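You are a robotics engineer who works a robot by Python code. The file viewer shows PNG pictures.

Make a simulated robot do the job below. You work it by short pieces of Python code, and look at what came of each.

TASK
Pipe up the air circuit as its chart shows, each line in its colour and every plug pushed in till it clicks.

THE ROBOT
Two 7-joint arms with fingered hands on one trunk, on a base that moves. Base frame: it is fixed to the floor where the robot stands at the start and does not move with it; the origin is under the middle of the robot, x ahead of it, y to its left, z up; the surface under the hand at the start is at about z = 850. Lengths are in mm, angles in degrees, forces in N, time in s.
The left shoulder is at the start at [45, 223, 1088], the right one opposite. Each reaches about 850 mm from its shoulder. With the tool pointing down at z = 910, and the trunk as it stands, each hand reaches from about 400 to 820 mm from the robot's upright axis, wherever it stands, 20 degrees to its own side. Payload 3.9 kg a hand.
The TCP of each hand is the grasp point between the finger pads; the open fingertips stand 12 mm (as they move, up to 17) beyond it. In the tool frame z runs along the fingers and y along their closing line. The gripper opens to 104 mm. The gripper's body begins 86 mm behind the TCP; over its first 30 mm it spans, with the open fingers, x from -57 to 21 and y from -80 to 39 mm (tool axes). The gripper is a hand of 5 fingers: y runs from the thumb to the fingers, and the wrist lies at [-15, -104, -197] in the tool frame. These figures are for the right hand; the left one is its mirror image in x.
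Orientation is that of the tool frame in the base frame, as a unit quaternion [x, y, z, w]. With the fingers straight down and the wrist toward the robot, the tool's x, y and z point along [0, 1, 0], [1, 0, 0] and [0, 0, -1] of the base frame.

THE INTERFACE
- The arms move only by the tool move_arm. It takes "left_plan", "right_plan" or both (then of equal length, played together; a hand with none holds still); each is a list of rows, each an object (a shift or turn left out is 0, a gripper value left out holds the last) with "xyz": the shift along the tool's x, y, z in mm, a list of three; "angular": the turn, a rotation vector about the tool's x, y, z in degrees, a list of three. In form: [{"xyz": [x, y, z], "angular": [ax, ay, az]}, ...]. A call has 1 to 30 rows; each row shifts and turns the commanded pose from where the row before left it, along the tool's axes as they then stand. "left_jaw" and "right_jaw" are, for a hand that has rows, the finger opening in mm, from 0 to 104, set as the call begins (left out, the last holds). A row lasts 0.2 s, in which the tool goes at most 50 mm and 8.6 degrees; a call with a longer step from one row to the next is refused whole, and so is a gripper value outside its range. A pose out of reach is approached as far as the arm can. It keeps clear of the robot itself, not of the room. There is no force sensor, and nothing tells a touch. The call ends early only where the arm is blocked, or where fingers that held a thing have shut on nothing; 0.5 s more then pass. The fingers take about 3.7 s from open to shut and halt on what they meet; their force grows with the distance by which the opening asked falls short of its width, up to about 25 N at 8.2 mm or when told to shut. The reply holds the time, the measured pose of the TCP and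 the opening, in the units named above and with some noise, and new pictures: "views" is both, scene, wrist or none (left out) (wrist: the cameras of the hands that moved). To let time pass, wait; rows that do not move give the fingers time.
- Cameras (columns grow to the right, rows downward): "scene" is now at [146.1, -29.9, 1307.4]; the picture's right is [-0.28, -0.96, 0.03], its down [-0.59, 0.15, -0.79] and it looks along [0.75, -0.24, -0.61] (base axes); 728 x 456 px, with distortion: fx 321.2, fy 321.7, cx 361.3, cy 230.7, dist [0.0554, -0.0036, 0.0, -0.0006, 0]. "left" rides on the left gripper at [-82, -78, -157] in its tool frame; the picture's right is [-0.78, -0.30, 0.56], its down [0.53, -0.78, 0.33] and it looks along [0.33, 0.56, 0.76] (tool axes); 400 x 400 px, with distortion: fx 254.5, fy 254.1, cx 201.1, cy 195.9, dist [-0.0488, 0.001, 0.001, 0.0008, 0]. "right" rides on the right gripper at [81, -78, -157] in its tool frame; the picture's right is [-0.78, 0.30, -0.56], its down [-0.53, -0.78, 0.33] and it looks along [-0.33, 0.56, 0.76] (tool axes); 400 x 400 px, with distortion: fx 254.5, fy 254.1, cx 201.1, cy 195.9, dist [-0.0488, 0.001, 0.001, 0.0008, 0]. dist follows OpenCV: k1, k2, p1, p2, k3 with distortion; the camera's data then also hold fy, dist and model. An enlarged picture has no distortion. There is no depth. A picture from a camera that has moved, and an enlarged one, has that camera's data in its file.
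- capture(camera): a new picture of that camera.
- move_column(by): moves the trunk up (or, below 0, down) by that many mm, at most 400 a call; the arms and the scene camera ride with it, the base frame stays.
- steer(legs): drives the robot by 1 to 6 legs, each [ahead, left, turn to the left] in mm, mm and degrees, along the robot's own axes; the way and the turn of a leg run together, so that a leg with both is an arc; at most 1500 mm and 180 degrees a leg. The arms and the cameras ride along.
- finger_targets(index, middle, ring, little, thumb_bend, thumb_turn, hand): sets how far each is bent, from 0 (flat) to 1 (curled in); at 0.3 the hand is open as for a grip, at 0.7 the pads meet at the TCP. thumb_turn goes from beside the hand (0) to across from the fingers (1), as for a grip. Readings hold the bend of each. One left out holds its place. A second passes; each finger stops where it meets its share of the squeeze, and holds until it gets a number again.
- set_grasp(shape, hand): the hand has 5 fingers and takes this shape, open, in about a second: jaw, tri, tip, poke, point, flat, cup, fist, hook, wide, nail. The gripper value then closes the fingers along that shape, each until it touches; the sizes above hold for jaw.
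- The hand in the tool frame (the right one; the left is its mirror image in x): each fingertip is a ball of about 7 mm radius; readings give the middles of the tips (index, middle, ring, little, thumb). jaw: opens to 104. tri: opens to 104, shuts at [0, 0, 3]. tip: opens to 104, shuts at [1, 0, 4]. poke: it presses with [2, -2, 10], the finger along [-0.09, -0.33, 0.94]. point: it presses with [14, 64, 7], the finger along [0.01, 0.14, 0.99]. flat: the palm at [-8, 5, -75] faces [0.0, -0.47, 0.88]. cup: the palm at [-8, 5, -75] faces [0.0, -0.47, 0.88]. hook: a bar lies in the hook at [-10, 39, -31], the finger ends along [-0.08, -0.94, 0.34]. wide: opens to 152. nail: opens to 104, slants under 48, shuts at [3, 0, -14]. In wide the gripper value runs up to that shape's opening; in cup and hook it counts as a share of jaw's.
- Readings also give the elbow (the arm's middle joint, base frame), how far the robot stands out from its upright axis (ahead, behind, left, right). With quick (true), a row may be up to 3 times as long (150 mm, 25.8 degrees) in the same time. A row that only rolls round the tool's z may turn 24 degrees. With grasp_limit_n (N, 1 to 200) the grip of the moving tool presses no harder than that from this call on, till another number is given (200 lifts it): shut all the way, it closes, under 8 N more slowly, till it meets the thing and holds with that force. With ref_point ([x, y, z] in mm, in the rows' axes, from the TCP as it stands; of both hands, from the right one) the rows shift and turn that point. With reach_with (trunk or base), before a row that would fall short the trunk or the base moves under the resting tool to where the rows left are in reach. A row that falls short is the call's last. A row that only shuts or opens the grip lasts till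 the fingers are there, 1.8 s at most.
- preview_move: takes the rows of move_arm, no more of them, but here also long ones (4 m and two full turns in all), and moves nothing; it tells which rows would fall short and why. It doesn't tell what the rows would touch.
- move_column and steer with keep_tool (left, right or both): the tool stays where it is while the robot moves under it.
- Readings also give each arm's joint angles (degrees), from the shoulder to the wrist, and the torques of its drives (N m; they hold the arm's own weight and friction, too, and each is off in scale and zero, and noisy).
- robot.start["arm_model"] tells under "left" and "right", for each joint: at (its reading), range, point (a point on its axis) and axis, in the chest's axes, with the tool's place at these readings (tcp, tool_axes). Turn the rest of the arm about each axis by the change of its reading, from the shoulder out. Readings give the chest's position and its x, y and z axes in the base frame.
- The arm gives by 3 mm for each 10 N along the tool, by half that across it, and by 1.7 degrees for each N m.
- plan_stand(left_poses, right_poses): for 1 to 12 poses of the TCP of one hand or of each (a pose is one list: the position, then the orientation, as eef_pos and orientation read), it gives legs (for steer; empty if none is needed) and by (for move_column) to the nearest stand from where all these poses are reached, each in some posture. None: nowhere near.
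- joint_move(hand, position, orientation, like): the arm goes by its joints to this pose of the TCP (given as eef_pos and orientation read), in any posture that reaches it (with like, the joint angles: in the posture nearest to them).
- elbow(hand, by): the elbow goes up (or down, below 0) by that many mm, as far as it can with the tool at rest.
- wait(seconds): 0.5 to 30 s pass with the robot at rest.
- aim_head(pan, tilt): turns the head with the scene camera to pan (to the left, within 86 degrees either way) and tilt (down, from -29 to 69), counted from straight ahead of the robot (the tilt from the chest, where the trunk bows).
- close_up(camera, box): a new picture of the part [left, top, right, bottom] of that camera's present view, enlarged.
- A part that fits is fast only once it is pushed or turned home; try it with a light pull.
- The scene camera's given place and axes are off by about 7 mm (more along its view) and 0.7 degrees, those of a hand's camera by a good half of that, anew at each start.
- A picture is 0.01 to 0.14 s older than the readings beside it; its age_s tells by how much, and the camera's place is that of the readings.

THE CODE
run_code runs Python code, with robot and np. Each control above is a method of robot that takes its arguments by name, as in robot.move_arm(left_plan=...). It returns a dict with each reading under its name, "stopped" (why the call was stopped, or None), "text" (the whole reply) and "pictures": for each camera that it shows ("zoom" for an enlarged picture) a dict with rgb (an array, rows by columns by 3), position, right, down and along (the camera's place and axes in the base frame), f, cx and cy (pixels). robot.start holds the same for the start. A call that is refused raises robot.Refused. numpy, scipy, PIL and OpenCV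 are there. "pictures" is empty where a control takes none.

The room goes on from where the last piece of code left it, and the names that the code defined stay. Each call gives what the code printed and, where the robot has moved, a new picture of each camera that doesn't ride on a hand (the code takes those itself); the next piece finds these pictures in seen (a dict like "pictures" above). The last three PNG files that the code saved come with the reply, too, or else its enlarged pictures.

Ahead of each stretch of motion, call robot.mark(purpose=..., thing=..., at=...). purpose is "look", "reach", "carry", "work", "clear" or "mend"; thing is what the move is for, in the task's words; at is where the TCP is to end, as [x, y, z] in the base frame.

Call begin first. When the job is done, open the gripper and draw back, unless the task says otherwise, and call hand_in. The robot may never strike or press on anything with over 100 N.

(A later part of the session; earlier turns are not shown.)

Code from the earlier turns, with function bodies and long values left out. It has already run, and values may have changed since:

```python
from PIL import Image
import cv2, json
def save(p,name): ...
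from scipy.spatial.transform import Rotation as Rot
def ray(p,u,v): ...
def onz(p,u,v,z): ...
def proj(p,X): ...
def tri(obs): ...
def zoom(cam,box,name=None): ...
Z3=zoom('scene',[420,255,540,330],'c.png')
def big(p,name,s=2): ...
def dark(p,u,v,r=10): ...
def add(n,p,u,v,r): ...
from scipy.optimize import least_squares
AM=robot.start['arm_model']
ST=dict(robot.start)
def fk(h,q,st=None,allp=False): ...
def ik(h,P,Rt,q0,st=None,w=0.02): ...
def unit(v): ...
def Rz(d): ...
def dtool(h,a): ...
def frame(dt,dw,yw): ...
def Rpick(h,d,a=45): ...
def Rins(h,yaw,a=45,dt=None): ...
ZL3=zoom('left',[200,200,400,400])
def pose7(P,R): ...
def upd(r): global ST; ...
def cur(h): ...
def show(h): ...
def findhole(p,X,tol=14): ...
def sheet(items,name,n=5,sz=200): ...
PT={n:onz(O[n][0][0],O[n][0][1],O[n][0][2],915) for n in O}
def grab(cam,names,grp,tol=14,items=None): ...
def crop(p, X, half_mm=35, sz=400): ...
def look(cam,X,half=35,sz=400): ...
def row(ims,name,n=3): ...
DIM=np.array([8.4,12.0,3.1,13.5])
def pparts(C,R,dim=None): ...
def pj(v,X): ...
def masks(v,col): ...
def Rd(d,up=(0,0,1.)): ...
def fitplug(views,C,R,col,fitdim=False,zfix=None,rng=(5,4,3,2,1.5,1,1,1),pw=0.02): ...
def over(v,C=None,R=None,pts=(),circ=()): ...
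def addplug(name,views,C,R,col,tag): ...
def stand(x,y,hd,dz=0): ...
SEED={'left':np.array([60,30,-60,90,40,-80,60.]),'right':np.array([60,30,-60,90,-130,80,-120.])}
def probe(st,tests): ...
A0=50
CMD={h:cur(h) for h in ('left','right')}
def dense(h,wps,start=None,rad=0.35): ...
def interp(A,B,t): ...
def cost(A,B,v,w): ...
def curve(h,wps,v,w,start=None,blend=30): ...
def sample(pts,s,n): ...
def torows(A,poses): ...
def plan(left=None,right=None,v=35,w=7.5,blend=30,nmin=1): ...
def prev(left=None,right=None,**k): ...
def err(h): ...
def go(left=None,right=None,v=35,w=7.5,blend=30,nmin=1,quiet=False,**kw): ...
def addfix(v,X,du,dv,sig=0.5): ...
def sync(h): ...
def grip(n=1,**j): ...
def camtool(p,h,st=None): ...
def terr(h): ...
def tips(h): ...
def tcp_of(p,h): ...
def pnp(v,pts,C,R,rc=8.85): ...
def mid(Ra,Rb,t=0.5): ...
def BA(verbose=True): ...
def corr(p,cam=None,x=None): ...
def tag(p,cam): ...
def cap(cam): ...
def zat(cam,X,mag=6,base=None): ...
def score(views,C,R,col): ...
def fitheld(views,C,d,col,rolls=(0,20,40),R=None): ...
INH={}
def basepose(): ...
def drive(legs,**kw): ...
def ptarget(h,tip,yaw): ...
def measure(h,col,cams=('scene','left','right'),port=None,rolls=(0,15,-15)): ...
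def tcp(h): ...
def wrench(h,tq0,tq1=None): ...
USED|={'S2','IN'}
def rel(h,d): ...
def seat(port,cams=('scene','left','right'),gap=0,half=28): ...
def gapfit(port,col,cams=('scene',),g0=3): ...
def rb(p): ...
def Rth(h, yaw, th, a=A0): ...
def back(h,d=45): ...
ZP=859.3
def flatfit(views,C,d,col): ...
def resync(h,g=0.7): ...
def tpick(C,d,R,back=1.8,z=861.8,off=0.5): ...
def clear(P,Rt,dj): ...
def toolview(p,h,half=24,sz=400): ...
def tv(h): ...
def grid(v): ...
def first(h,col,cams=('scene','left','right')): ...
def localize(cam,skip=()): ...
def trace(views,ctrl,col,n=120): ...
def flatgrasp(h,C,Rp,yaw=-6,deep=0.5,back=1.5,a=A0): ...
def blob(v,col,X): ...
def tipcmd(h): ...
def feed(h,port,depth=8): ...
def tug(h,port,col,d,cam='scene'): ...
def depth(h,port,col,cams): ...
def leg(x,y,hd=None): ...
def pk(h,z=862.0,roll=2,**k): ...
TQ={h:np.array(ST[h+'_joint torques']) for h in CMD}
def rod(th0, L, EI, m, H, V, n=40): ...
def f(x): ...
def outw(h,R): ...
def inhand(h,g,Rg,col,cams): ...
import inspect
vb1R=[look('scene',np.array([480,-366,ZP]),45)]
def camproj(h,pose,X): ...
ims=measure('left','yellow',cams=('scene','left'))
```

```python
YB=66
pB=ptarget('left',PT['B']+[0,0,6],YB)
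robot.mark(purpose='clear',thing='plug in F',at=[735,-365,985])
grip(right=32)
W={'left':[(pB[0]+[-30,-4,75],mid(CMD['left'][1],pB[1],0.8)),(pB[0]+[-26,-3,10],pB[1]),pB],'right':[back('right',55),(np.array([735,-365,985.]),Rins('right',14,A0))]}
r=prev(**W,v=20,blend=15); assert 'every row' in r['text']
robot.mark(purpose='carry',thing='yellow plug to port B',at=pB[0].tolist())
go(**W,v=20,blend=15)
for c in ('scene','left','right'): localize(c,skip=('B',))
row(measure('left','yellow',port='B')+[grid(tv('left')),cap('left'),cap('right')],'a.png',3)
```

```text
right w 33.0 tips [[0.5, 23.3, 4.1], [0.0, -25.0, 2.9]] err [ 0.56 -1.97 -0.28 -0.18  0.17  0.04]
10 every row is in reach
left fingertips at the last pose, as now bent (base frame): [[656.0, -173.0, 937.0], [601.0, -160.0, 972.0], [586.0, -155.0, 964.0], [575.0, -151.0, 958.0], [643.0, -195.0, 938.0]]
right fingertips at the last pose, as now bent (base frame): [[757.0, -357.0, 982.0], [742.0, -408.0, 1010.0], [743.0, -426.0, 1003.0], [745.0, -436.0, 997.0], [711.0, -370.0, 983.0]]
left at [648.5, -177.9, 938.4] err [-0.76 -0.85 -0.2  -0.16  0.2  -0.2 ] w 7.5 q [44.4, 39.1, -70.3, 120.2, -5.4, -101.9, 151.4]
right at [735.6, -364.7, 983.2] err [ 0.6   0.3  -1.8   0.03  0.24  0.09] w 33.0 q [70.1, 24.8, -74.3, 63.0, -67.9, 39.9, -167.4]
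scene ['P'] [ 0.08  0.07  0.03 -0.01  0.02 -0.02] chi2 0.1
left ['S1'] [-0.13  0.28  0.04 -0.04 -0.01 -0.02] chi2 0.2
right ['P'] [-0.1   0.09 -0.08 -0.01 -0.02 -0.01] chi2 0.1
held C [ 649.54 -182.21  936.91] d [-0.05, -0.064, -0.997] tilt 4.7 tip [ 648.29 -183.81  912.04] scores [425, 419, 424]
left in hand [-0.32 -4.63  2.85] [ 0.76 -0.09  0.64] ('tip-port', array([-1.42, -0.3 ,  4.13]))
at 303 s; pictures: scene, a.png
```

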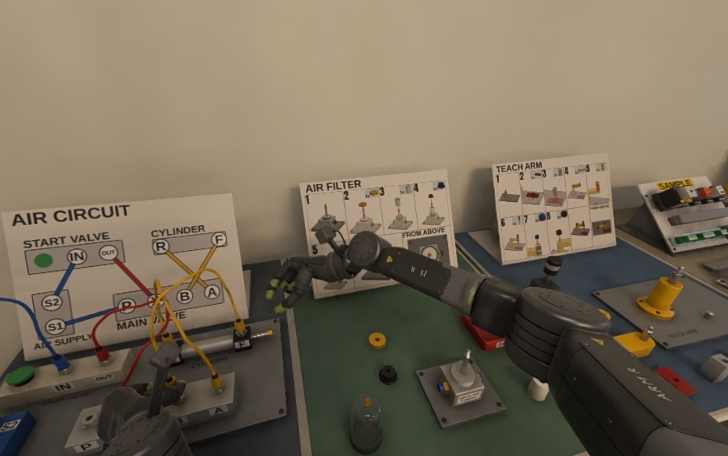

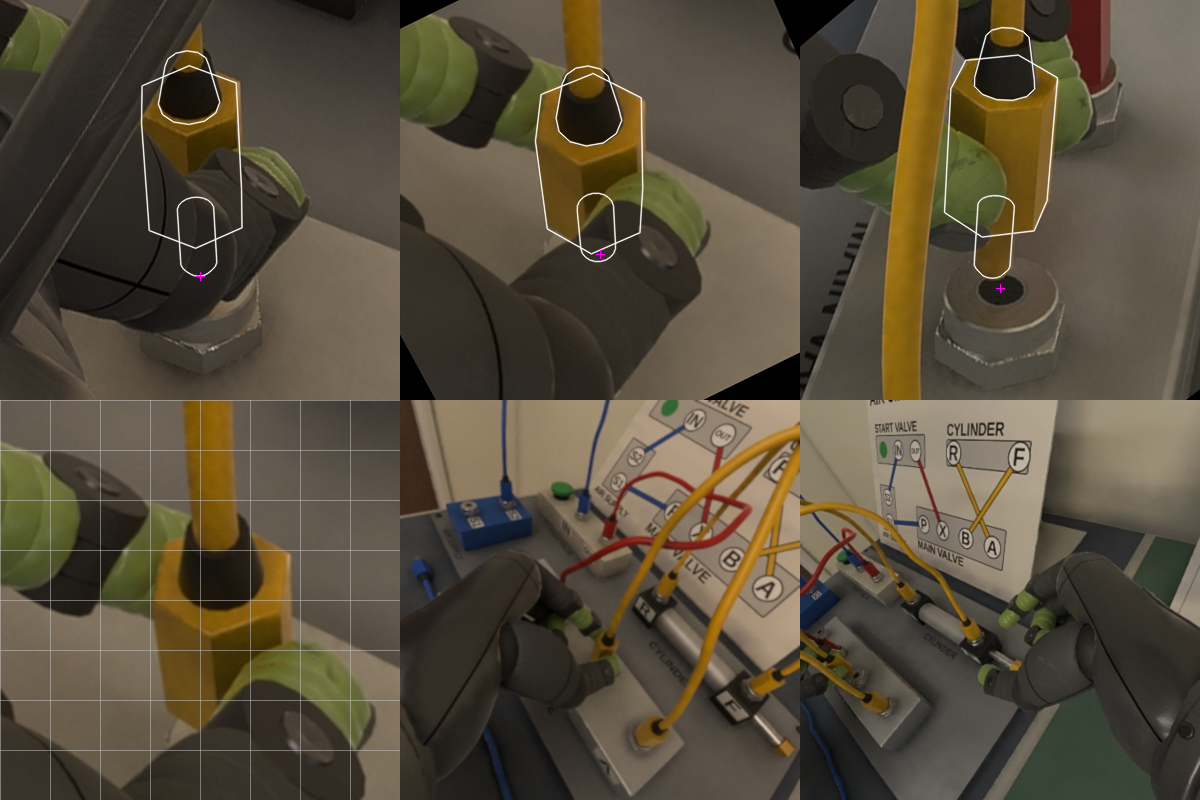

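```python
def feed2(h,port,depth=8,k=0.75):
    p,R=CMD[h]; c,Rp=INH[h]; d=R@Rp[:,2]; R2=Rot.from_rotvec(k*np.cross(d,[0,0,-1.])).as_matrix()@R
    t=R2@(c+Rp[:,2]*(DIM[1]+DIM[3])); TQ[h]=np.array(ST[h+'_joint torques'])
    robot.mark(purpose='work',thing=f'push the plug into {port}',at=(PT[port]-t-[0,0,13]).tolist())
    go(**{h:[(PT[port]-t+[0,0,3],R2),(PT[port]-t-[0,0,depth],R2)]},v=3,w=2,blend=1); USED.add(port); print('force',wrench(h,TQ[h]),terr(h))
feed2('left','B'); localize('left'); depth('left','B','yellow',('scene','left','right')); row(seat('B')+[grid(tv('left'))],'a.png',4)
```

```text
left at [648.6, -178.9, 928.5] err [-1.08 -0.87  1.71  0.03 -0.1  -0.19] w 6.8 q [40.6, 37.4, -69.7, 118.1, -12.6, -101.3, 149.3]
force [-0.99 -0.69 -2.88] [-0.98 -0.93  1.98 -0.02 -0.12 -0.11]
left ['S1'] [-0.36  0.04 -0.18  0.   -0.06 -0.02] chi2 0.4
held C [ 649.78 -183.42  926.7 ] d [-0.006, -0.054, -0.998] tilt 3.1 tip [ 649.63 -184.78  901.79] scores [379]
tip-port [-0.09 -1.27 -6.12] centre-port [ 0.06  0.09 18.79]
at 304 s; pictures: scene, a.png
```

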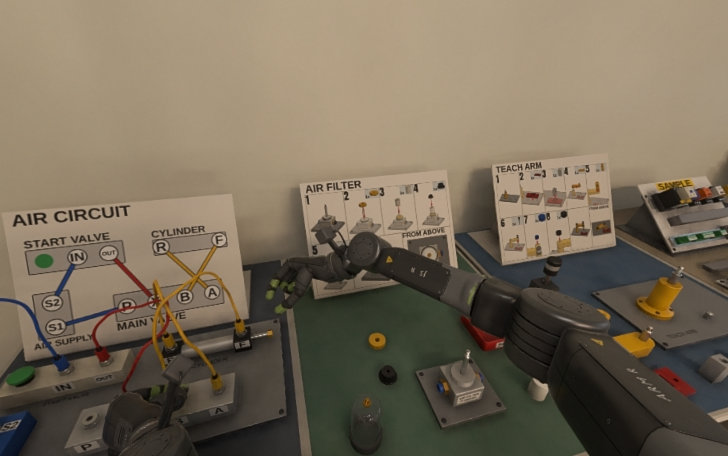

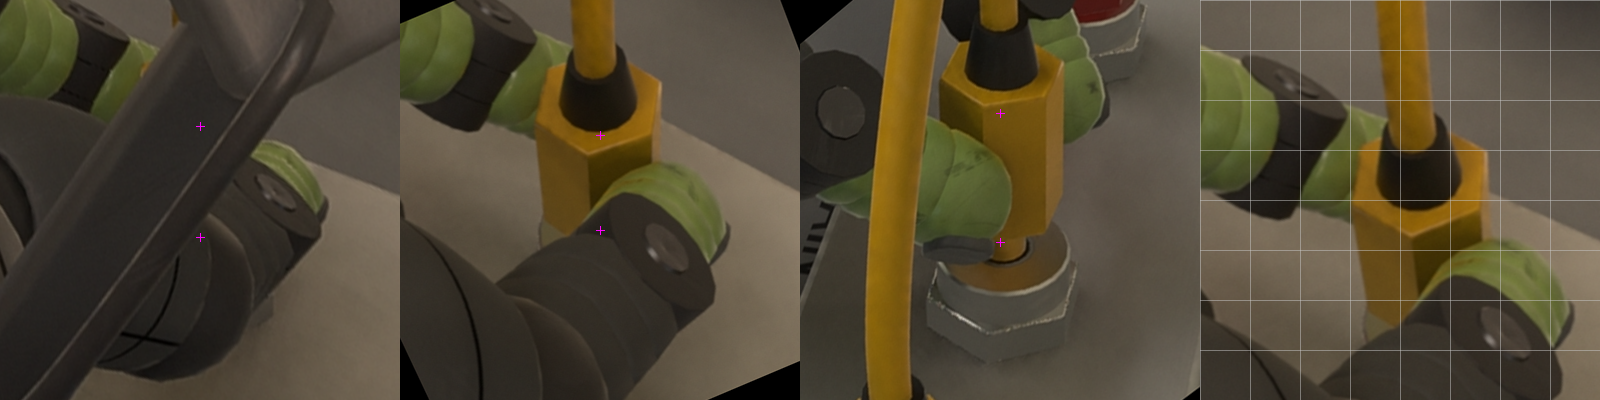

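```python
go(left=rel('left',[-0.5,-1.1,-15.5]),v=3)
print(wrench('left',TQ['left']),terr('left')); localize('right'); gapfit('B','yellow',('right',)); row(seat('B')+[grid(tv('left'))],'a.png',4)
```

```text
left at [647.6, -179.9, 919.4] err [-1.58 -0.77  8.11 -0.34 -0.66  0.05] w 4.9 q [37.7, 36.5, -67.9, 116.7, -15.4, -99.5, 148.8]
[ -4.61  -1.18 -12.84] [-0.23  0.35  7.01 -0.16 -0.73 -0.07]
right ['P'] [ 0.24 -0.05  0.19  0.01  0.06  0.  ] chi2 0.3
B score,gap,roll,dx [array([ 0.63, -0.75, 24.  ,  0.4 ])]
at 306 s; pictures: scene, a.png
```

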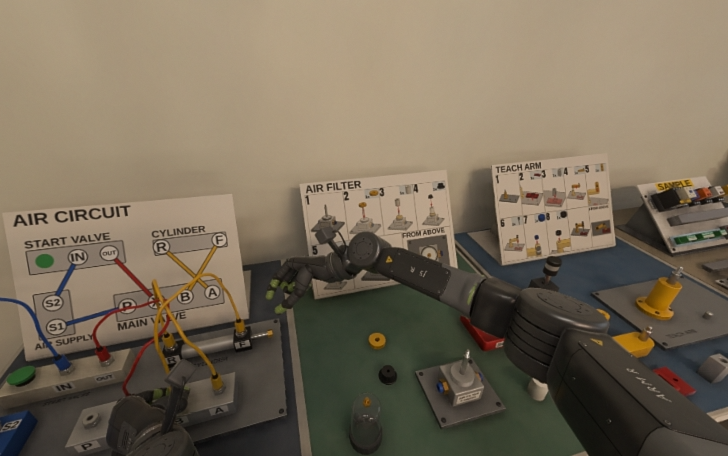

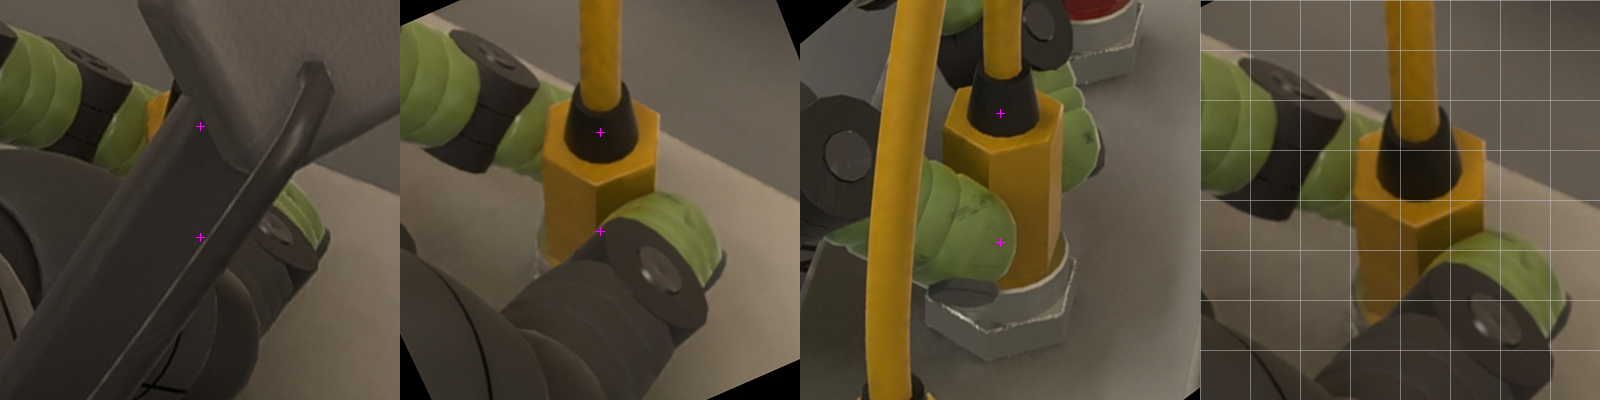

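```python
tug('left','B','yellow',[0.4,0.9,14.5],'right')
```

```text
left at [650.0, -179.6, 922.7] err [ 0.42 -1.37 -3.09  0.04  0.16 -0.08] w 4.8 q [38.0, 36.3, -67.2, 117.5, -14.3, -100.6, 147.4]
[-1.65  0.32  6.64] [-0.08 -0.93 -3.42  0.08  0.18 -0.23]
right ['P'] [ 0.27  0.32  0.15 -0.04  0.06 -0.04] chi2 0.5
B score,gap,roll,dx [array([ 0.59, -1.  , 20.  , -0.4 ])]
at 307 s; pictures: scene, a.png
```

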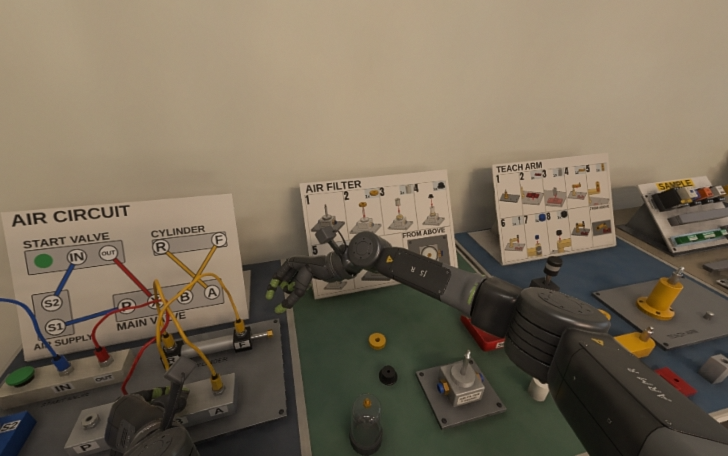

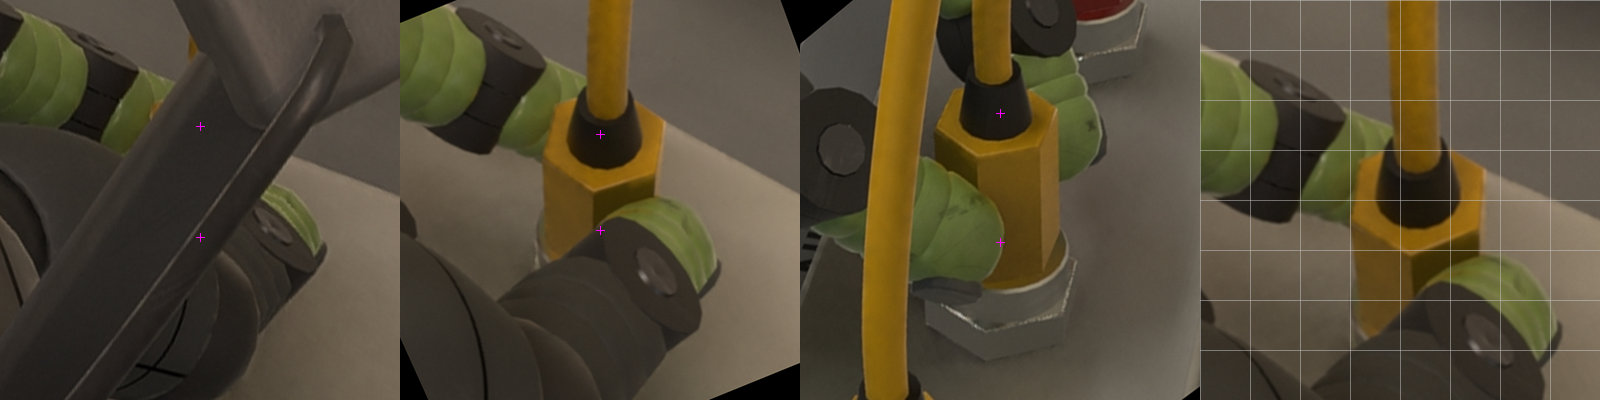

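```python
localize('left'); localize('scene')
XL=np.array([585,42,ZP]); XR=np.array([480,-366,ZP])
vbl=[look(c,XL,45) for c in('left','right','scene')]
vbr=[look('scene',XR,45)]+vb1R
try: vbl+= [crop(Z3,XL,45),crop(ZL3,XL,45)]
except Exception as e: print(e)
print([v is not None for v in vbl+vbr])
row(vbl+vbr,'a.png',3)
```

```text
left ['S1'] [-0.57  0.08 -0.28  0.   -0.09 -0.03] chi2 0.9
scene ['P'] [ 0.06  0.06  0.01 -0.01  0.01 -0.02] chi2 0.0
[True, False, False, True, True, False, True]
at 307 s; pictures: a.png
```

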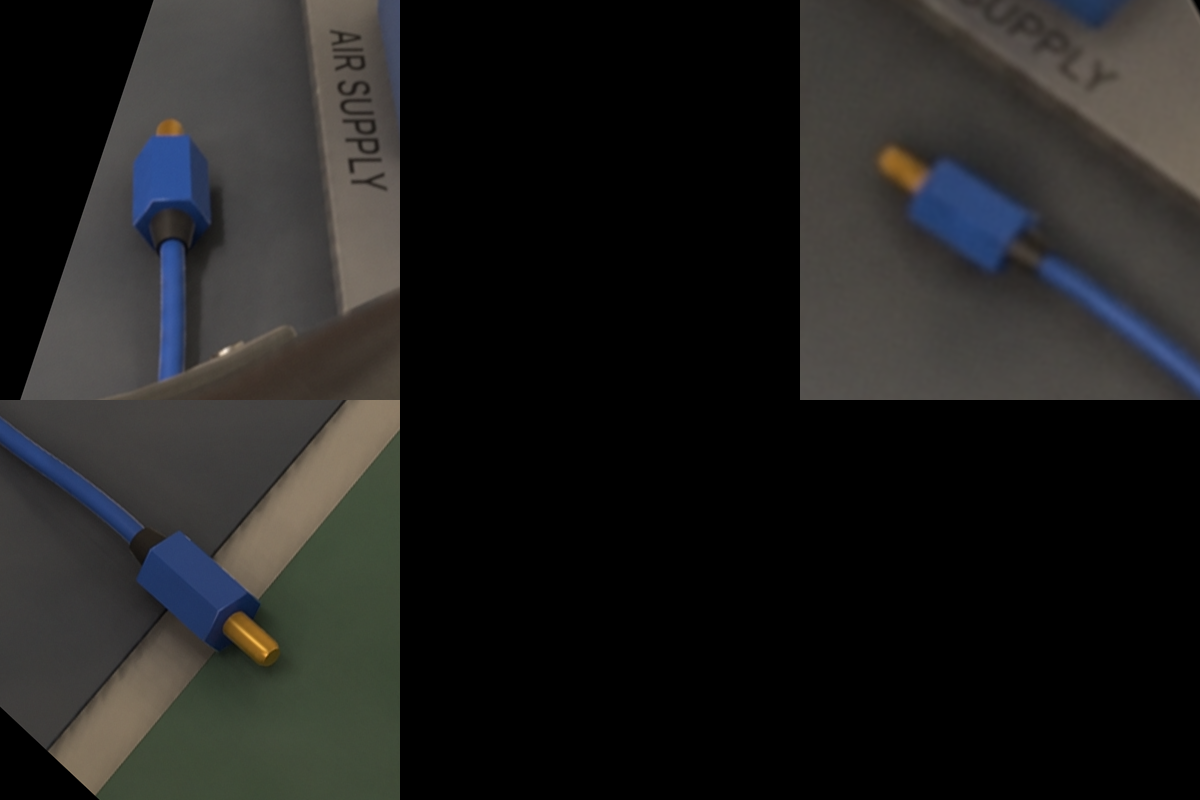

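```python
v=vbl[0]; C0=onz(v,172,187,ZP) if 'onz' in globals() else None; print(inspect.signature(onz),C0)
CbL,RbL=flatfit([v],C0,[0.1,1,0],'blue')
v2=vb1R[0]; C0=onz(v2,198,192,ZP); CbR,RbR=flatfit([v2],C0,[-0.4,-0.92,0],'blue')
print('plate edge',onz(v,305,10,851.3),onz(v,335,300,851.3))
row([over(v,CbL,RbL),over(v2,CbR,RbR)],'a.png',2)
PK={'left':[CbL,RbL],'right':[CbR,RbR]}
for s in [(40,-180),(60,-150),(20,-150),(80,-180),(40,-100)]:
    print(s); probe(stand(*s,-6),[(h,'pick',*pk(h,roll=-3)) for h in PK])
for s in [(155,-40),(120,0),(100,40),(60,0),(60,-60),(40,-150)]:
    print(s); probe(stand(*s,-6),[('left',f'S1 {y}',PT['S1']+[0,0,12],Rins('left',y,A0)) for y in(15,40)]+[('right',f'P {y}',PT['P']+[0,0,12],Rins('right',y,A0)) for y in(-50,-65)])
```

```text
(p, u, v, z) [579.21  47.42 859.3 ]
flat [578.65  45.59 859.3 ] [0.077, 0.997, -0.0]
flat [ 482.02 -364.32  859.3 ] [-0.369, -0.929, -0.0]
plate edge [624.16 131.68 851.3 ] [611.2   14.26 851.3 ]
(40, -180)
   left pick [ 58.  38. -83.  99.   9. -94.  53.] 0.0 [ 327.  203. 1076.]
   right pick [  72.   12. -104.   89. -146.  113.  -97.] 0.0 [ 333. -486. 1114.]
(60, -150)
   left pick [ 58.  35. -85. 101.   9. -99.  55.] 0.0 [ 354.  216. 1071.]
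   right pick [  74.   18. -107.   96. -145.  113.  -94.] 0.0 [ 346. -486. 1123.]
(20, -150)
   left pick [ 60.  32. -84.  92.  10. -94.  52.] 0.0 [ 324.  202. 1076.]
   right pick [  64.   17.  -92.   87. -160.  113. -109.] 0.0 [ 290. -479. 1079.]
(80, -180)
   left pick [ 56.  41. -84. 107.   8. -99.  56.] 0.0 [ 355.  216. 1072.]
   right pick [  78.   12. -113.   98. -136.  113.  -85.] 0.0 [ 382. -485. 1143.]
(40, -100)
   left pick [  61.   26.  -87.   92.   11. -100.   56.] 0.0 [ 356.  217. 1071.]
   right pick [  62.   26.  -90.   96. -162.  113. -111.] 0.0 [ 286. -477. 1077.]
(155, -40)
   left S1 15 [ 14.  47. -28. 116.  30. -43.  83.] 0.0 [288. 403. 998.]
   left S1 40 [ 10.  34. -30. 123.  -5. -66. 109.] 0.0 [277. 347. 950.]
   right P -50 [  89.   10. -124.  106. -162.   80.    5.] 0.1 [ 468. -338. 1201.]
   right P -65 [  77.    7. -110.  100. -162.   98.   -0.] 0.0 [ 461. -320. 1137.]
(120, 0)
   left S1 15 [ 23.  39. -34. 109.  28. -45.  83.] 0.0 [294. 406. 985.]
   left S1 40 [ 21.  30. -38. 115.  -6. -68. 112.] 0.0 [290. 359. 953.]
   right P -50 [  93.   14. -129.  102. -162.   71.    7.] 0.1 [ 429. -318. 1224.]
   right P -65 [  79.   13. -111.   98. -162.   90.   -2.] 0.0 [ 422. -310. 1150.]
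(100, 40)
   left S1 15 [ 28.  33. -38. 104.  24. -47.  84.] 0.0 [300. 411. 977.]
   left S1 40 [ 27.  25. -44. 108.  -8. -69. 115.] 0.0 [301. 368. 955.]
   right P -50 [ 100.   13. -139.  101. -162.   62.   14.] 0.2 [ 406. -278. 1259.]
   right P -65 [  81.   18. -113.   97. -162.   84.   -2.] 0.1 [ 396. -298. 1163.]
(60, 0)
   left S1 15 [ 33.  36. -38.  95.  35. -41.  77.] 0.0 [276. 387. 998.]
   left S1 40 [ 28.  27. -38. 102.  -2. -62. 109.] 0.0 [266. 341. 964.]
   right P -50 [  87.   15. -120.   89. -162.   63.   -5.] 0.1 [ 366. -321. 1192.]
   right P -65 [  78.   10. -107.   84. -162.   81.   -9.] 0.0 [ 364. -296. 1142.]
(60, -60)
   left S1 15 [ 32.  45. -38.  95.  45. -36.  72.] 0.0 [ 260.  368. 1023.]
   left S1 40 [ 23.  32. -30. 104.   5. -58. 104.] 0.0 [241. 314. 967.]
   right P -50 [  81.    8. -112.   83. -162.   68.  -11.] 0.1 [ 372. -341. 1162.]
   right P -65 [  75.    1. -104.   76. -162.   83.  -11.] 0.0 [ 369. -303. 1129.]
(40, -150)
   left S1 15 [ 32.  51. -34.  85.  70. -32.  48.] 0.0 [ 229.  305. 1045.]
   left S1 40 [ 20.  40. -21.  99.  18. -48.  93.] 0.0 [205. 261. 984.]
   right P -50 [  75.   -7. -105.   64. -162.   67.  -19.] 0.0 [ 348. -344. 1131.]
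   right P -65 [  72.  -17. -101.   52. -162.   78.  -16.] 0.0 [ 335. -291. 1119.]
at 307 s; pictures: a.png
```

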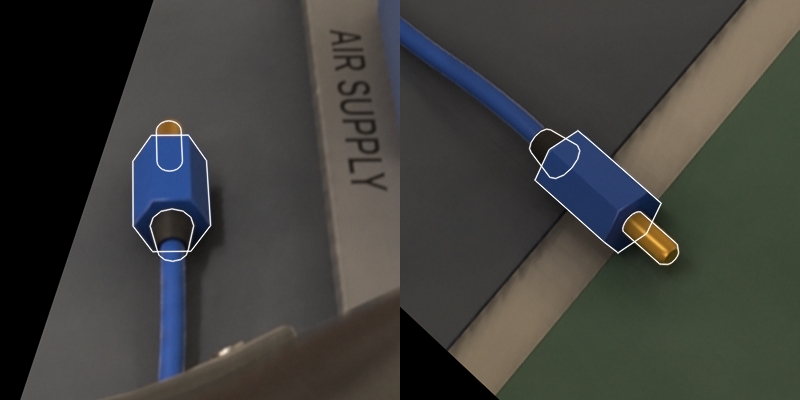

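```python
def swivel(h,P,R,st,zs=range(1020,1280,30)):
    out=[]; q=ik(h,np.array(P,float),R,SEED[h],st)[0]
    for z in zs:
        def f(q):
            p,R2,J=fk(h,q,st,True)[:3]; return np.r_[p-P,200*Rot.from_matrix(R2@R.T).as_rotvec(),J[3][2]-z]
        s=least_squares(f,q,max_nfev=40); rg=np.array(AM[h]['range']); m=np.minimum(s.x-rg[:,0],rg[:,1]-s.x)
        if s.cost<1: out.append((z,int(m.min()),int(m.argmin())+1))
    return out
for s in [(40,-90,-6),(10,-90,-6),(40,-60,-6),(10,-50,-6),(40,-130,-6),(0,-130,-6),(70,0,-6)]:
    st=stand(*s); print(s); print(' pick',swivel('right',*pk('right',roll=-3),st)); print(' P   ',swivel('right',PT['P']+[0,0,12],Rins('right',-72,A0),st))
    probe(st,[('right','P',PT['P']+[0,0,12],Rins('right',-72,A0)),('left','pick',*pk('left',roll=-3)),('left','S1',PT['S1']+[0,0,12],Rins('left',45,A0))])
show('right'); show('left')
```

```text
(40, -90, -6)
 pick [(1020, -15, 5), (1050, -6, 5), (1080, 2, 5), (1110, 5, 6), (1140, 9, 6), (1170, 13, 6), (1200, 18, 6), (1230, 11, 3), (1260, 2, 3)]
 P    [(1020, -38, 5), (1050, -24, 5), (1080, -11, 5), (1110, 0, 5), (1140, 10, 5), (1170, 9, 2), (1200, 5, 2), (1230, 0, 2)]
   right P [  72.  -10. -100.   59. -162.   85.  -12.] 0.0 [ 343. -270. 1117.]
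   left pick [  61.   24.  -87.   91.   11. -100.   56.] 0.0 [ 359.  218. 1071.]
   left S1 [ 25.  33. -29. 101.   3. -58. 106.] 0.0 [227. 287. 972.]
(10, -90, -6)
 pick [(1020, -16, 5), (1050, -7, 5), (1080, 1, 5), (1110, 9, 6), (1140, 12, 6), (1170, 16, 6), (1200, 20, 3), (1230, 11, 3), (1260, 0, 3)]
 P    [(1020, -62, 5), (1050, -32, 5), (1080, -15, 5), (1110, -1, 5), (1140, 8, 2), (1170, 5, 2), (1200, 0, 2), (1230, -28, 3)]
   right P [  72.  -13.  -99.   49. -162.   78.  -16.] 0.0 [ 309. -250. 1118.]
   left pick [ 63.  22. -86.  84.  12. -95.  54.] 0.0 [ 335.  207. 1075.]
   left S1 [ 30.  32. -31.  94.   5. -55. 105.] 0.0 [219. 277. 980.]
(40, -60, -6)
 pick [(1020, -16, 5), (1050, -7, 5), (1080, 0, 5), (1110, 7, 5), (1140, 11, 6), (1170, 15, 6), (1200, 19, 6), (1230, 11, 3), (1260, 1, 3)]
 P    [(1020, -33, 5), (1050, -21, 5), (1080, -10, 5), (1110, -1, 5), (1140, 8, 5), (1170, 15, 2), (1200, 11, 2), (1230, 6, 2), (1260, -9, 3)]
   right P [  73.   -4. -100.   65. -162.   85.  -12.] 0.0 [ 346. -271. 1120.]
   left pick [  62.   19.  -88.   87.   12. -101.   57.] 0.0 [ 366.  220. 1070.]
   left S1 [ 27.  31. -33. 101.   0. -60. 110.] 0.0 [239. 302. 971.]
(10, -50, -6)
 pick [(1020, -17, 5), (1050, -8, 5), (1080, 0, 5), (1110, 7, 5), (1140, 14, 5), (1170, 19, 6), (1200, 20, 3), (1230, 10, 3), (1260, 0, 3)]
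 P    [(1020, -39, 5), (1050, -24, 5), (1080, -12, 5), (1110, -1, 5), (1140, 8, 5), (1170, 13, 2), (1200, 9, 2), (1230, 0, 3)]
   right P [  73.   -6.  -99.   58. -162.   79.  -15.] 0.0 [ 316. -254. 1120.]
   left pick [ 64.  16. -87.  79.  13. -97.  55.] 0.0 [ 342.  210. 1075.]
   left S1 [ 32.  28. -36.  93.   1. -58. 109.] 0.0 [233. 297. 979.]
(40, -130, -6)
 pick [(1020, -14, 5), (1050, -4, 5), (1080, 0, 6), (1110, 3, 6), (1140, 7, 6), (1170, 11, 6), (1200, 17, 6), (1230, 11, 3), (1260, 2, 3)]
 P    [(1020, -59, 5), (1050, -31, 5), (1080, -15, 5), (1110, 0, 5), (1140, 3, 2), (1170, 0, 2), (1200, -4, 2), (1230, -19, 3)]
   right P [  71.  -18. -100.   49. -162.   83.  -14.] 0.0 [ 332. -265. 1116.]
   left pick [ 60.  31. -86.  95.  10. -98.  55.] 0.0 [ 347.  213. 1072.]
   left S1 [ 21.  36. -23. 101.   8. -55. 102.] 0.0 [212. 264. 975.]
(0, -130, -6)
 pick [(1020, -17, 5), (1050, -6, 5), (1080, 2, 5), (1110, 8, 6), (1140, 11, 6), (1170, 16, 6), (1200, 20, 3), (1230, 10, 3), (1260, 0, 3)]
 P    [(1080, -39, 5), (1110, -6, 5), (1140, -3, 2), (1170, -9, 2)]
   right P [  71.  -21.  -98.   37. -162.   73.  -18.] 7.8 [ 288. -247. 1119.]
   left pick [ 62.  28. -85.  86.  11. -92.  52.] 0.0 [ 316.  197. 1077.]
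   left S1 [ 29.  35. -28.  92.  10. -51. 101.] 0.0 [204. 253. 987.]
(70, 0, -6)
 pick [(1020, -17, 5), (1050, -10, 5), (1080, -3, 5), (1110, 2, 5), (1140, 9, 5), (1170, 15, 5), (1200, 19, 3), (1230, 9, 3), (1260, 0, 3)]
 P    [(1020, -25, 5), (1050, -17, 5), (1080, -9, 5), (1110, -2, 5), (1140, 4, 5), (1170, 11, 5), (1200, 18, 5), (1230, 15, 3), (1260, 5, 3)]
   right P [  75.    8. -103.   83. -162.   89.   -7.] 0.0 [ 374. -281. 1129.]
   left pick [  62.   10.  -90.   85.   13. -107.   61.] 0.0 [ 400.  229. 1066.]
   left S1 [ 28.  27. -41. 105.  -7. -68. 116.] 0.0 [276. 338. 963.]
right pos [736.5, -367.6, 983.0] w 33.0 q [70.0, 24.8, -74.3, 62.9, -67.9, 39.8, -167.4] 
  tips [[0.5, 23.3, 4.1], [-8.3, -4.3, -48.0], [-24.7, -7.0, -55.8], [-35.9, -8.3, -62.2], [0.0, -25.0, 2.9]] bend [0.57, 0.93, 0.95, 0.96, 0.58, 1.0] 
  tq [26.54, 1.01, 6.57, 2.57, 0.67, -0.62, 0.0] elbow [400.9, -681.5, 1122.8]
left pos [650.0, -179.6, 922.7] w 4.8 q [38.0, 36.3, -67.2, 117.5, -14.3, -100.6, 147.4] 
  tips [[-0.8, 7.6, 5.2], [8.2, -2.2, -58.6], [25.8, -4.6, -65.5], [36.6, -4.5, -70.3], [0.5, -15.6, 2.5]] bend [0.68, 1.0, 1.0, 1.0, 0.62, 1.0] 
  tq [16.16, 1.02, 6.11, 5.39, -2.36, 0.1, 0.16] elbow [367.7, 72.7, 1011.2]
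at 307 s; pictures: none, as the robot has not moved
```

```python
W={'left':[back('left',60),(np.array([565,-185,1030.]),Rth('left',5,45))],
   'right':[(np.array([700,-450,1040.]),Rth('right',5,75)),(np.array([585,-600,1060.]),Rth('right',-15,35))]}
r=prev(**W); assert 'every row' in r['text']
robot.mark(purpose='clear',thing='plug in B',at=[565,-185,1030])
grip(left=31)
go(**W,v=28,w=6.5,blend=20)
vb2=look('scene',CbR,40)
zoom('scene',[40,230,320,456],'b.png')
robot.mark(purpose='reach',thing='the two plugs of the last blue line',at=pk('left',roll=-3)[0].tolist())
drive([leg(40,-52)])
for h in PK: resync(h)
for c in('scene','left','right'): localize(c)
vl=[look(c,CbL,32) for c in('scene','left','right')]; vr=[look(c,CbR,32) for c in('scene','left','right')]
print([v is not None for v in vl+vr])
row([over(v,CbL,RbL) for v in vl]+[over(v,CbR,RbR) for v in vr],'a.png',3)
```

```text
12 every row is in reach
left fingertips at the last pose, as now bent (base frame): [[571.0, -187.0, 1025.0], [561.0, -173.0, 1088.0], [557.0, -156.0, 1094.0], [555.0, -143.0, 1098.0], [548.0, -186.0, 1028.0]]
right fingertips at the last pose, as now bent (base frame): [[607.0, -607.0, 1056.0], [580.0, -603.0, 1109.0], [573.0, -618.0, 1118.0], [569.0, -628.0, 1125.0], [561.0, -594.0, 1057.0]]
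left w 31.8 tips [[0.1, 22.5, 3.5], [-0.2, -24.4, 2.9]] err [-2.58 -1.77  0.01 -0.04  0.28 -0.14]
left at [563.2, -186.3, 1029.0] err [-1.8  -1.3  -1.    0.03  0.46 -0.07] w 31.7 q [64.1, 48.2, -59.3, 132.7, 46.2, -101.2, 81.4]
right at [585.6, -599.7, 1060.1] err [0.6  0.3  0.1  0.02 0.08 0.11] w 33.0 q [104.8, 55.0, -100.5, 117.7, -119.1, 80.0, -107.0]
base [40.2, -49.1, -6.4]
left [-3.74  4.8   0.14 -0.22  0.13  0.1 ]
right [ 1.44  4.43  2.09 -0.25 -0.01  0.26]
left resync [-2.65  3.23  0.37 -0.17  0.09  0.11]
right resync [ 0.67  3.38  1.41 -0.19 -0.02  0.18]
scene ['S1', 'P'] [ 0.33 -0.15 -0.08  0.04  0.06 -0.04] chi2 0.6
left ['S1', 'P'] [ 0.27 -0.61 -0.28  0.1   0.05 -0.02] chi2 1.2
right not localized
[True, True, False, True, False, True]
at 315 s; pictures: scene, b.png, a.png
```

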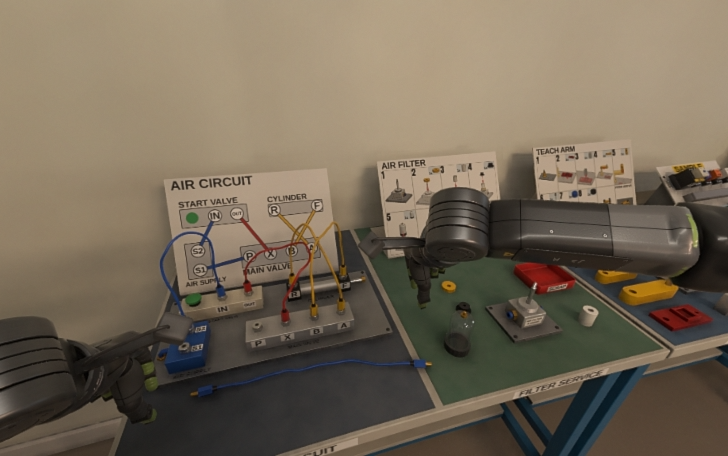

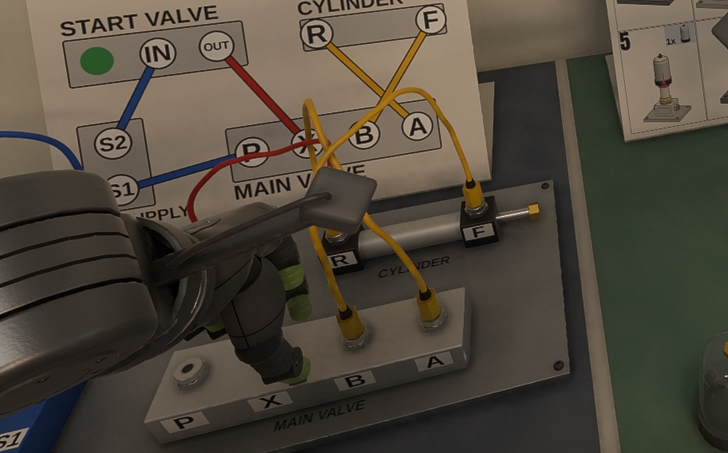

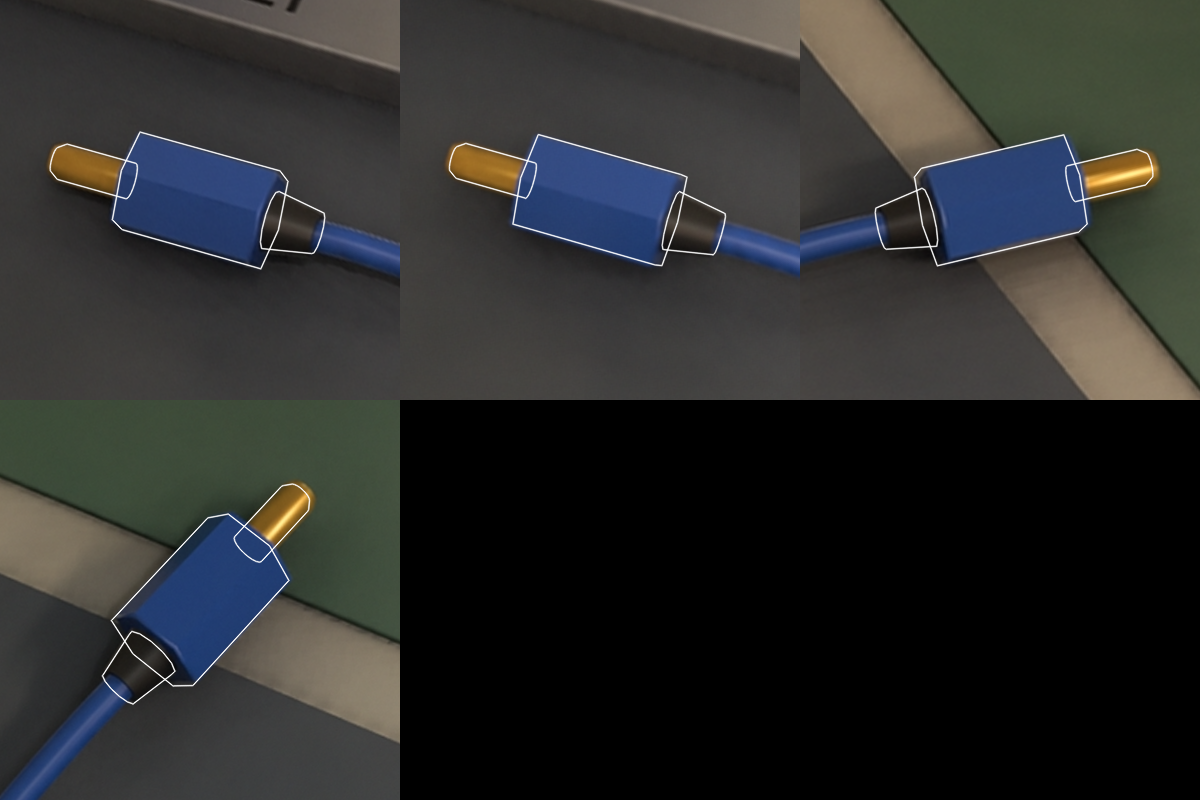

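```python
CbL,RbL=flatfit(vl[:2],CbL,RbL[:,2],'blue'); CbR2,RbR2=flatfit([vr[0],vr[2]],CbR,RbR[:,2],'blue')
assert np.linalg.norm(CbR2-CbR)<2; CbR,RbR=CbR2,RbR2
PK={'left':[CbL,RbL],'right':[CbR,RbR]}
for h in PK: print('roll',np.degrees(np.arctan2(PK[h][1][2,1],PK[h][1][2,0]))%60)
W={h:[(pk(h,935,roll=-3)[0]-[10*(h=='left'),0,0],pk(h,935,roll=-3)[1]),pk(h,890,roll=-3)] for h in PK}
r=prev(**W); assert 'every row' in r['text']
go(**W,v=28,left_jaw=28,right_jaw=28)
ims=[]
for h in PK:
    print(h,terr(h),ST[h+'_elbow']); v=look(h,PK[h][0]+[0,0,10],40); ims.append(over(v,*PK[h],circ=[(t,7) for t in tips(h)]))
    flatfit([look(h,PK[h][0],28)],PK[h][0],PK[h][1][:,2],'blue')
for h in PK:
    v=look('scene',PK[h][0]+[0,0,10],60)
    if v is not None: ims.append(over(v,*PK[h],circ=[(t,7) for t in tips(h)]))
row(ims,'a.png',4)
```

```text
flat [578.36  46.02 859.3 ] [0.087, 0.996, -0.0]
flat [ 481.67 -365.03  859.3 ] [-0.379, -0.925, -0.0]
roll 33.085163108466745
roll 26.510462638488264
9 every row is in reach
left fingertips at the last pose, as now bent (base frame): [[602.0, 41.0, 888.0], [571.0, 17.0, 931.0], [568.0, 24.0, 948.0], [567.0, 29.0, 960.0], [556.0, 44.0, 886.0]]
right fingertips at the last pose, as now bent (base frame): [[506.0, -374.0, 886.0], [489.0, -338.0, 930.0], [482.0, -344.0, 947.0], [479.0, -348.0, 958.0], [462.0, -356.0, 885.0]]
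left at [578.6, 38.9, 889.3] err [ 0.18 -3.65 -0.7  -0.11  0.22 -0.16] w 29.4 q [68.5, 18.4, -92.2, 88.4, 18.7, -102.1, 59.2]
right at [485.9, -363.6, 887.6] err [ 2.59 -1.63 -2.4   0.16  0.14  0.32] w 27.4 q [87.6, 29.0, -119.5, 99.8, -138.9, 98.6, -95.1]
left [ 0.83 -1.58 -0.48 -0.08  0.29 -0.15] [379.5, 222.9, 1104.4]
flat [579.25  47.55 859.3 ] [0.1, 0.995, 0.0]
right [ 2.97 -1.57 -0.9   0.08  0.08  0.35] [304.7, -445.8, 1199.4]
flat [ 483.15 -368.17  859.3 ] [-0.357, -0.934, 0.0]
at 317 s; pictures: scene, a.png
```

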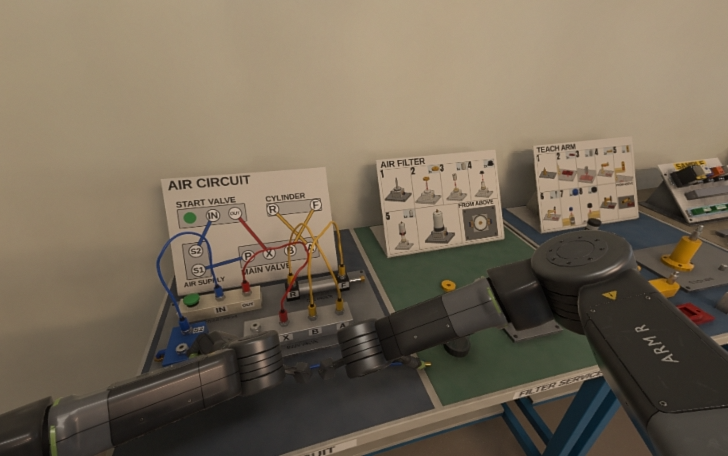

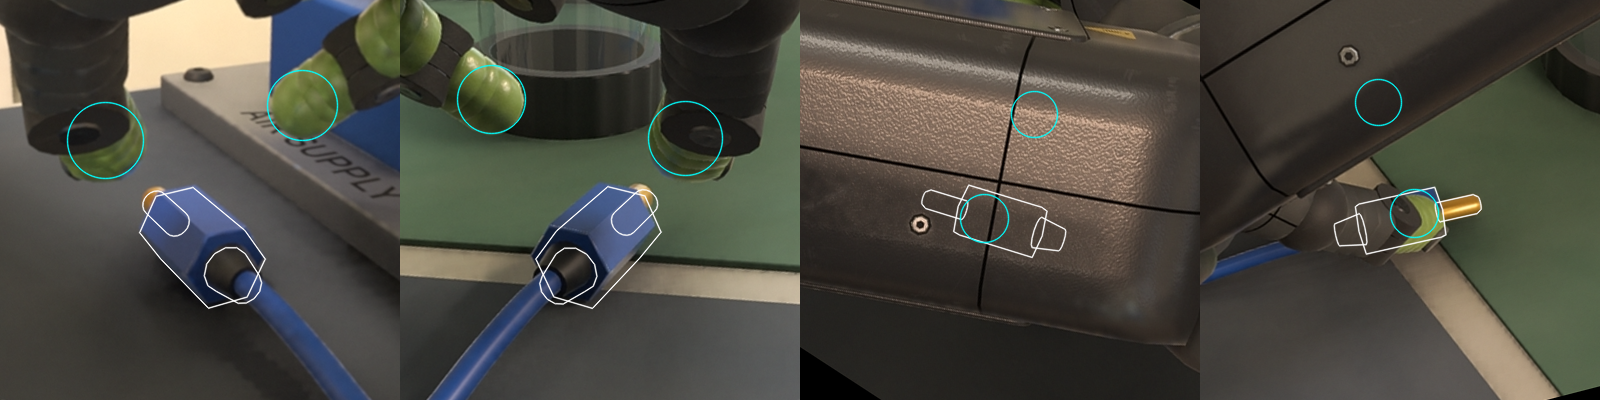

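```python
resync('left',1.0); resync('right',0.65)
W={'left':[pk('left',862.0,roll=-3)],'right':[pk('right',862.2,roll=-3)]}
go(**W,v=12)
grip(left=0,right=0); upd(robot.wait(seconds=1.5))
for h in PK: print(h,ST[h+'_gripper_width'],terr(h),err(h))
row([grid(tv(h)) for h in PK],'a.png',2)
```

```text
left resync [ 0.57 -2.41 -0.57 -0.09  0.26 -0.15]
right resync [ 1.83 -1.04 -0.98  0.08  0.07  0.22]
left at [577.6, 42.7, 863.7] err [-0.82  0.15  1.7  -0.11  0.22 -0.16] w 29.5 q [66.6, 17.7, -94.1, 85.6, 17.5, -99.4, 61.0]
right at [482.9, -362.5, 861.7] err [-0.41 -0.53 -0.5   0.25 -0.06  0.28] w 27.3 q [84.7, 27.6, -120.7, 97.0, -140.5, 96.9, -93.6]
left w 10.4 tips [[-2.1, 9.9, 3.6], [3.0, -13.9, 2.2]] err [ 1.68 -0.35  2.2  -0.04  0.09 -0.03]
right w 12.8 tips [[0.6, 12.2, 4.3], [-1.7, -12.5, 3.5]] err [-0.01  0.47 -1.1   0.17  0.32  0.33]
left 9.7 [ 0.82  0.46  1.87 -0.09  0.12 -0.11] [ 1.58 -0.55  2.1  -0.04  0.09 -0.03]
right 12.8 [ 0.31 -0.08  1.75  0.16  0.04  0.35] [-0.01  0.47 -1.2   0.22  0.05  0.35]
at 321 s; pictures: scene, a.png
```

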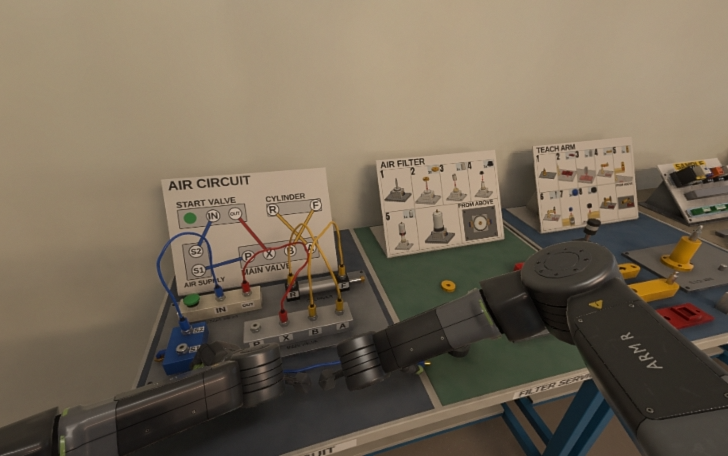

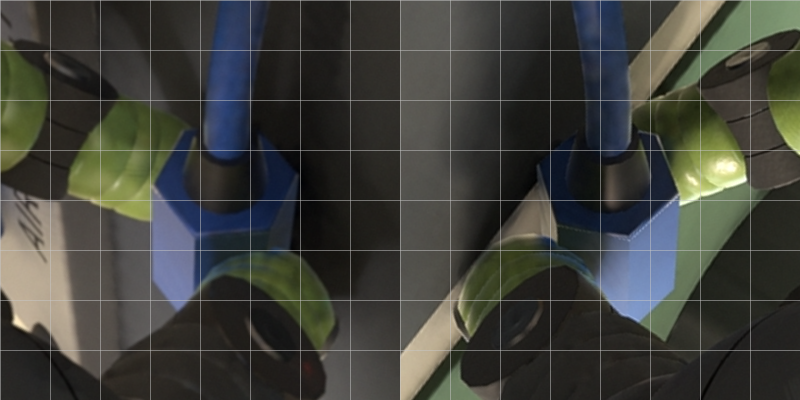

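```python
ims=[]
for h in PK:
    v=look(h,PK[h][0],24); C,R_=fitheld([v],PK[h][0],None,'blue',rolls=(0,15,-15),R=PK[h][1]); print(h,'roll',np.degrees(np.arctan2(R_[2,1],R_[2,0]))%60,[t.round(1) for t in tips(h)],ST[h+'_fingertips'][0],ST[h+'_fingertips'][4])
    ims+=[v,over(v,C,R_,circ=[(t,7) for t in tips(h)])]
row(ims,'a.png',2)
```

```text
held C [586.63  56.03 850.79] d [0.336, 0.881, -0.334] tilt 70.5 tip [595.02  78.   842.46] scores [144, 148, 149]
left roll 34.622479747232816 [array([589.7,  43.2, 861. ]), array([565.7,  47.9, 863.4])] [-1.3, 10.2, 3.3] [3.0, -13.9, 2.2]
held C [ 484.85 -382.3   856.15] d [-0.369, -0.926, 0.08] tilt 94.6 tip [ 475.65 -405.4   858.14] scores [137, 158, 157]
right roll 25.790387078129882 [array([ 494.2, -368.8,  860.9]), array([ 470.8, -360.7,  861.7])] [0.6, 12.2, 4.3] [-1.7, -12.5, 3.5]
at 321 s; pictures: a.png
```

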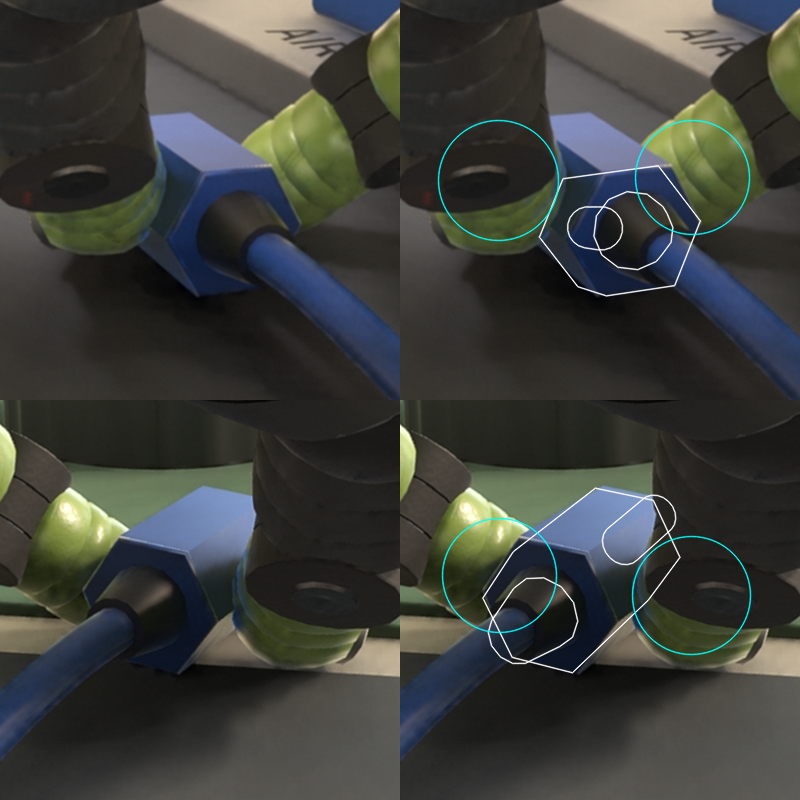

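```python
robot.mark(purpose='mend',thing='left plug of the last blue line, pinch too high',at=pk('left',861.0,roll=-5,off=4)[0].tolist())
grip(left=27)
v=look('left',CbL,26); C,R_=flatfit([v],CbL+[0,1,0],RbL[:,2],'blue'); print(terr('left'))
row([over(v,C,R_,circ=[(t,7) for t in tips('left')]),grid(tv('right'))],'a.png',2)
```

```text
left w 29.7 tips [[0.0, 21.4, 3.7], [0.3, -22.5, 1.3]] err [ 1.08 -0.85  1.4   0.05  0.37 -0.1 ]
flat [578.15  47.25 859.3 ] [0.18, 0.984, 0.0]
[ 0.91  0.68  1.26 -0.07  0.28 -0.17]
at 323 s; pictures: scene, a.png
```

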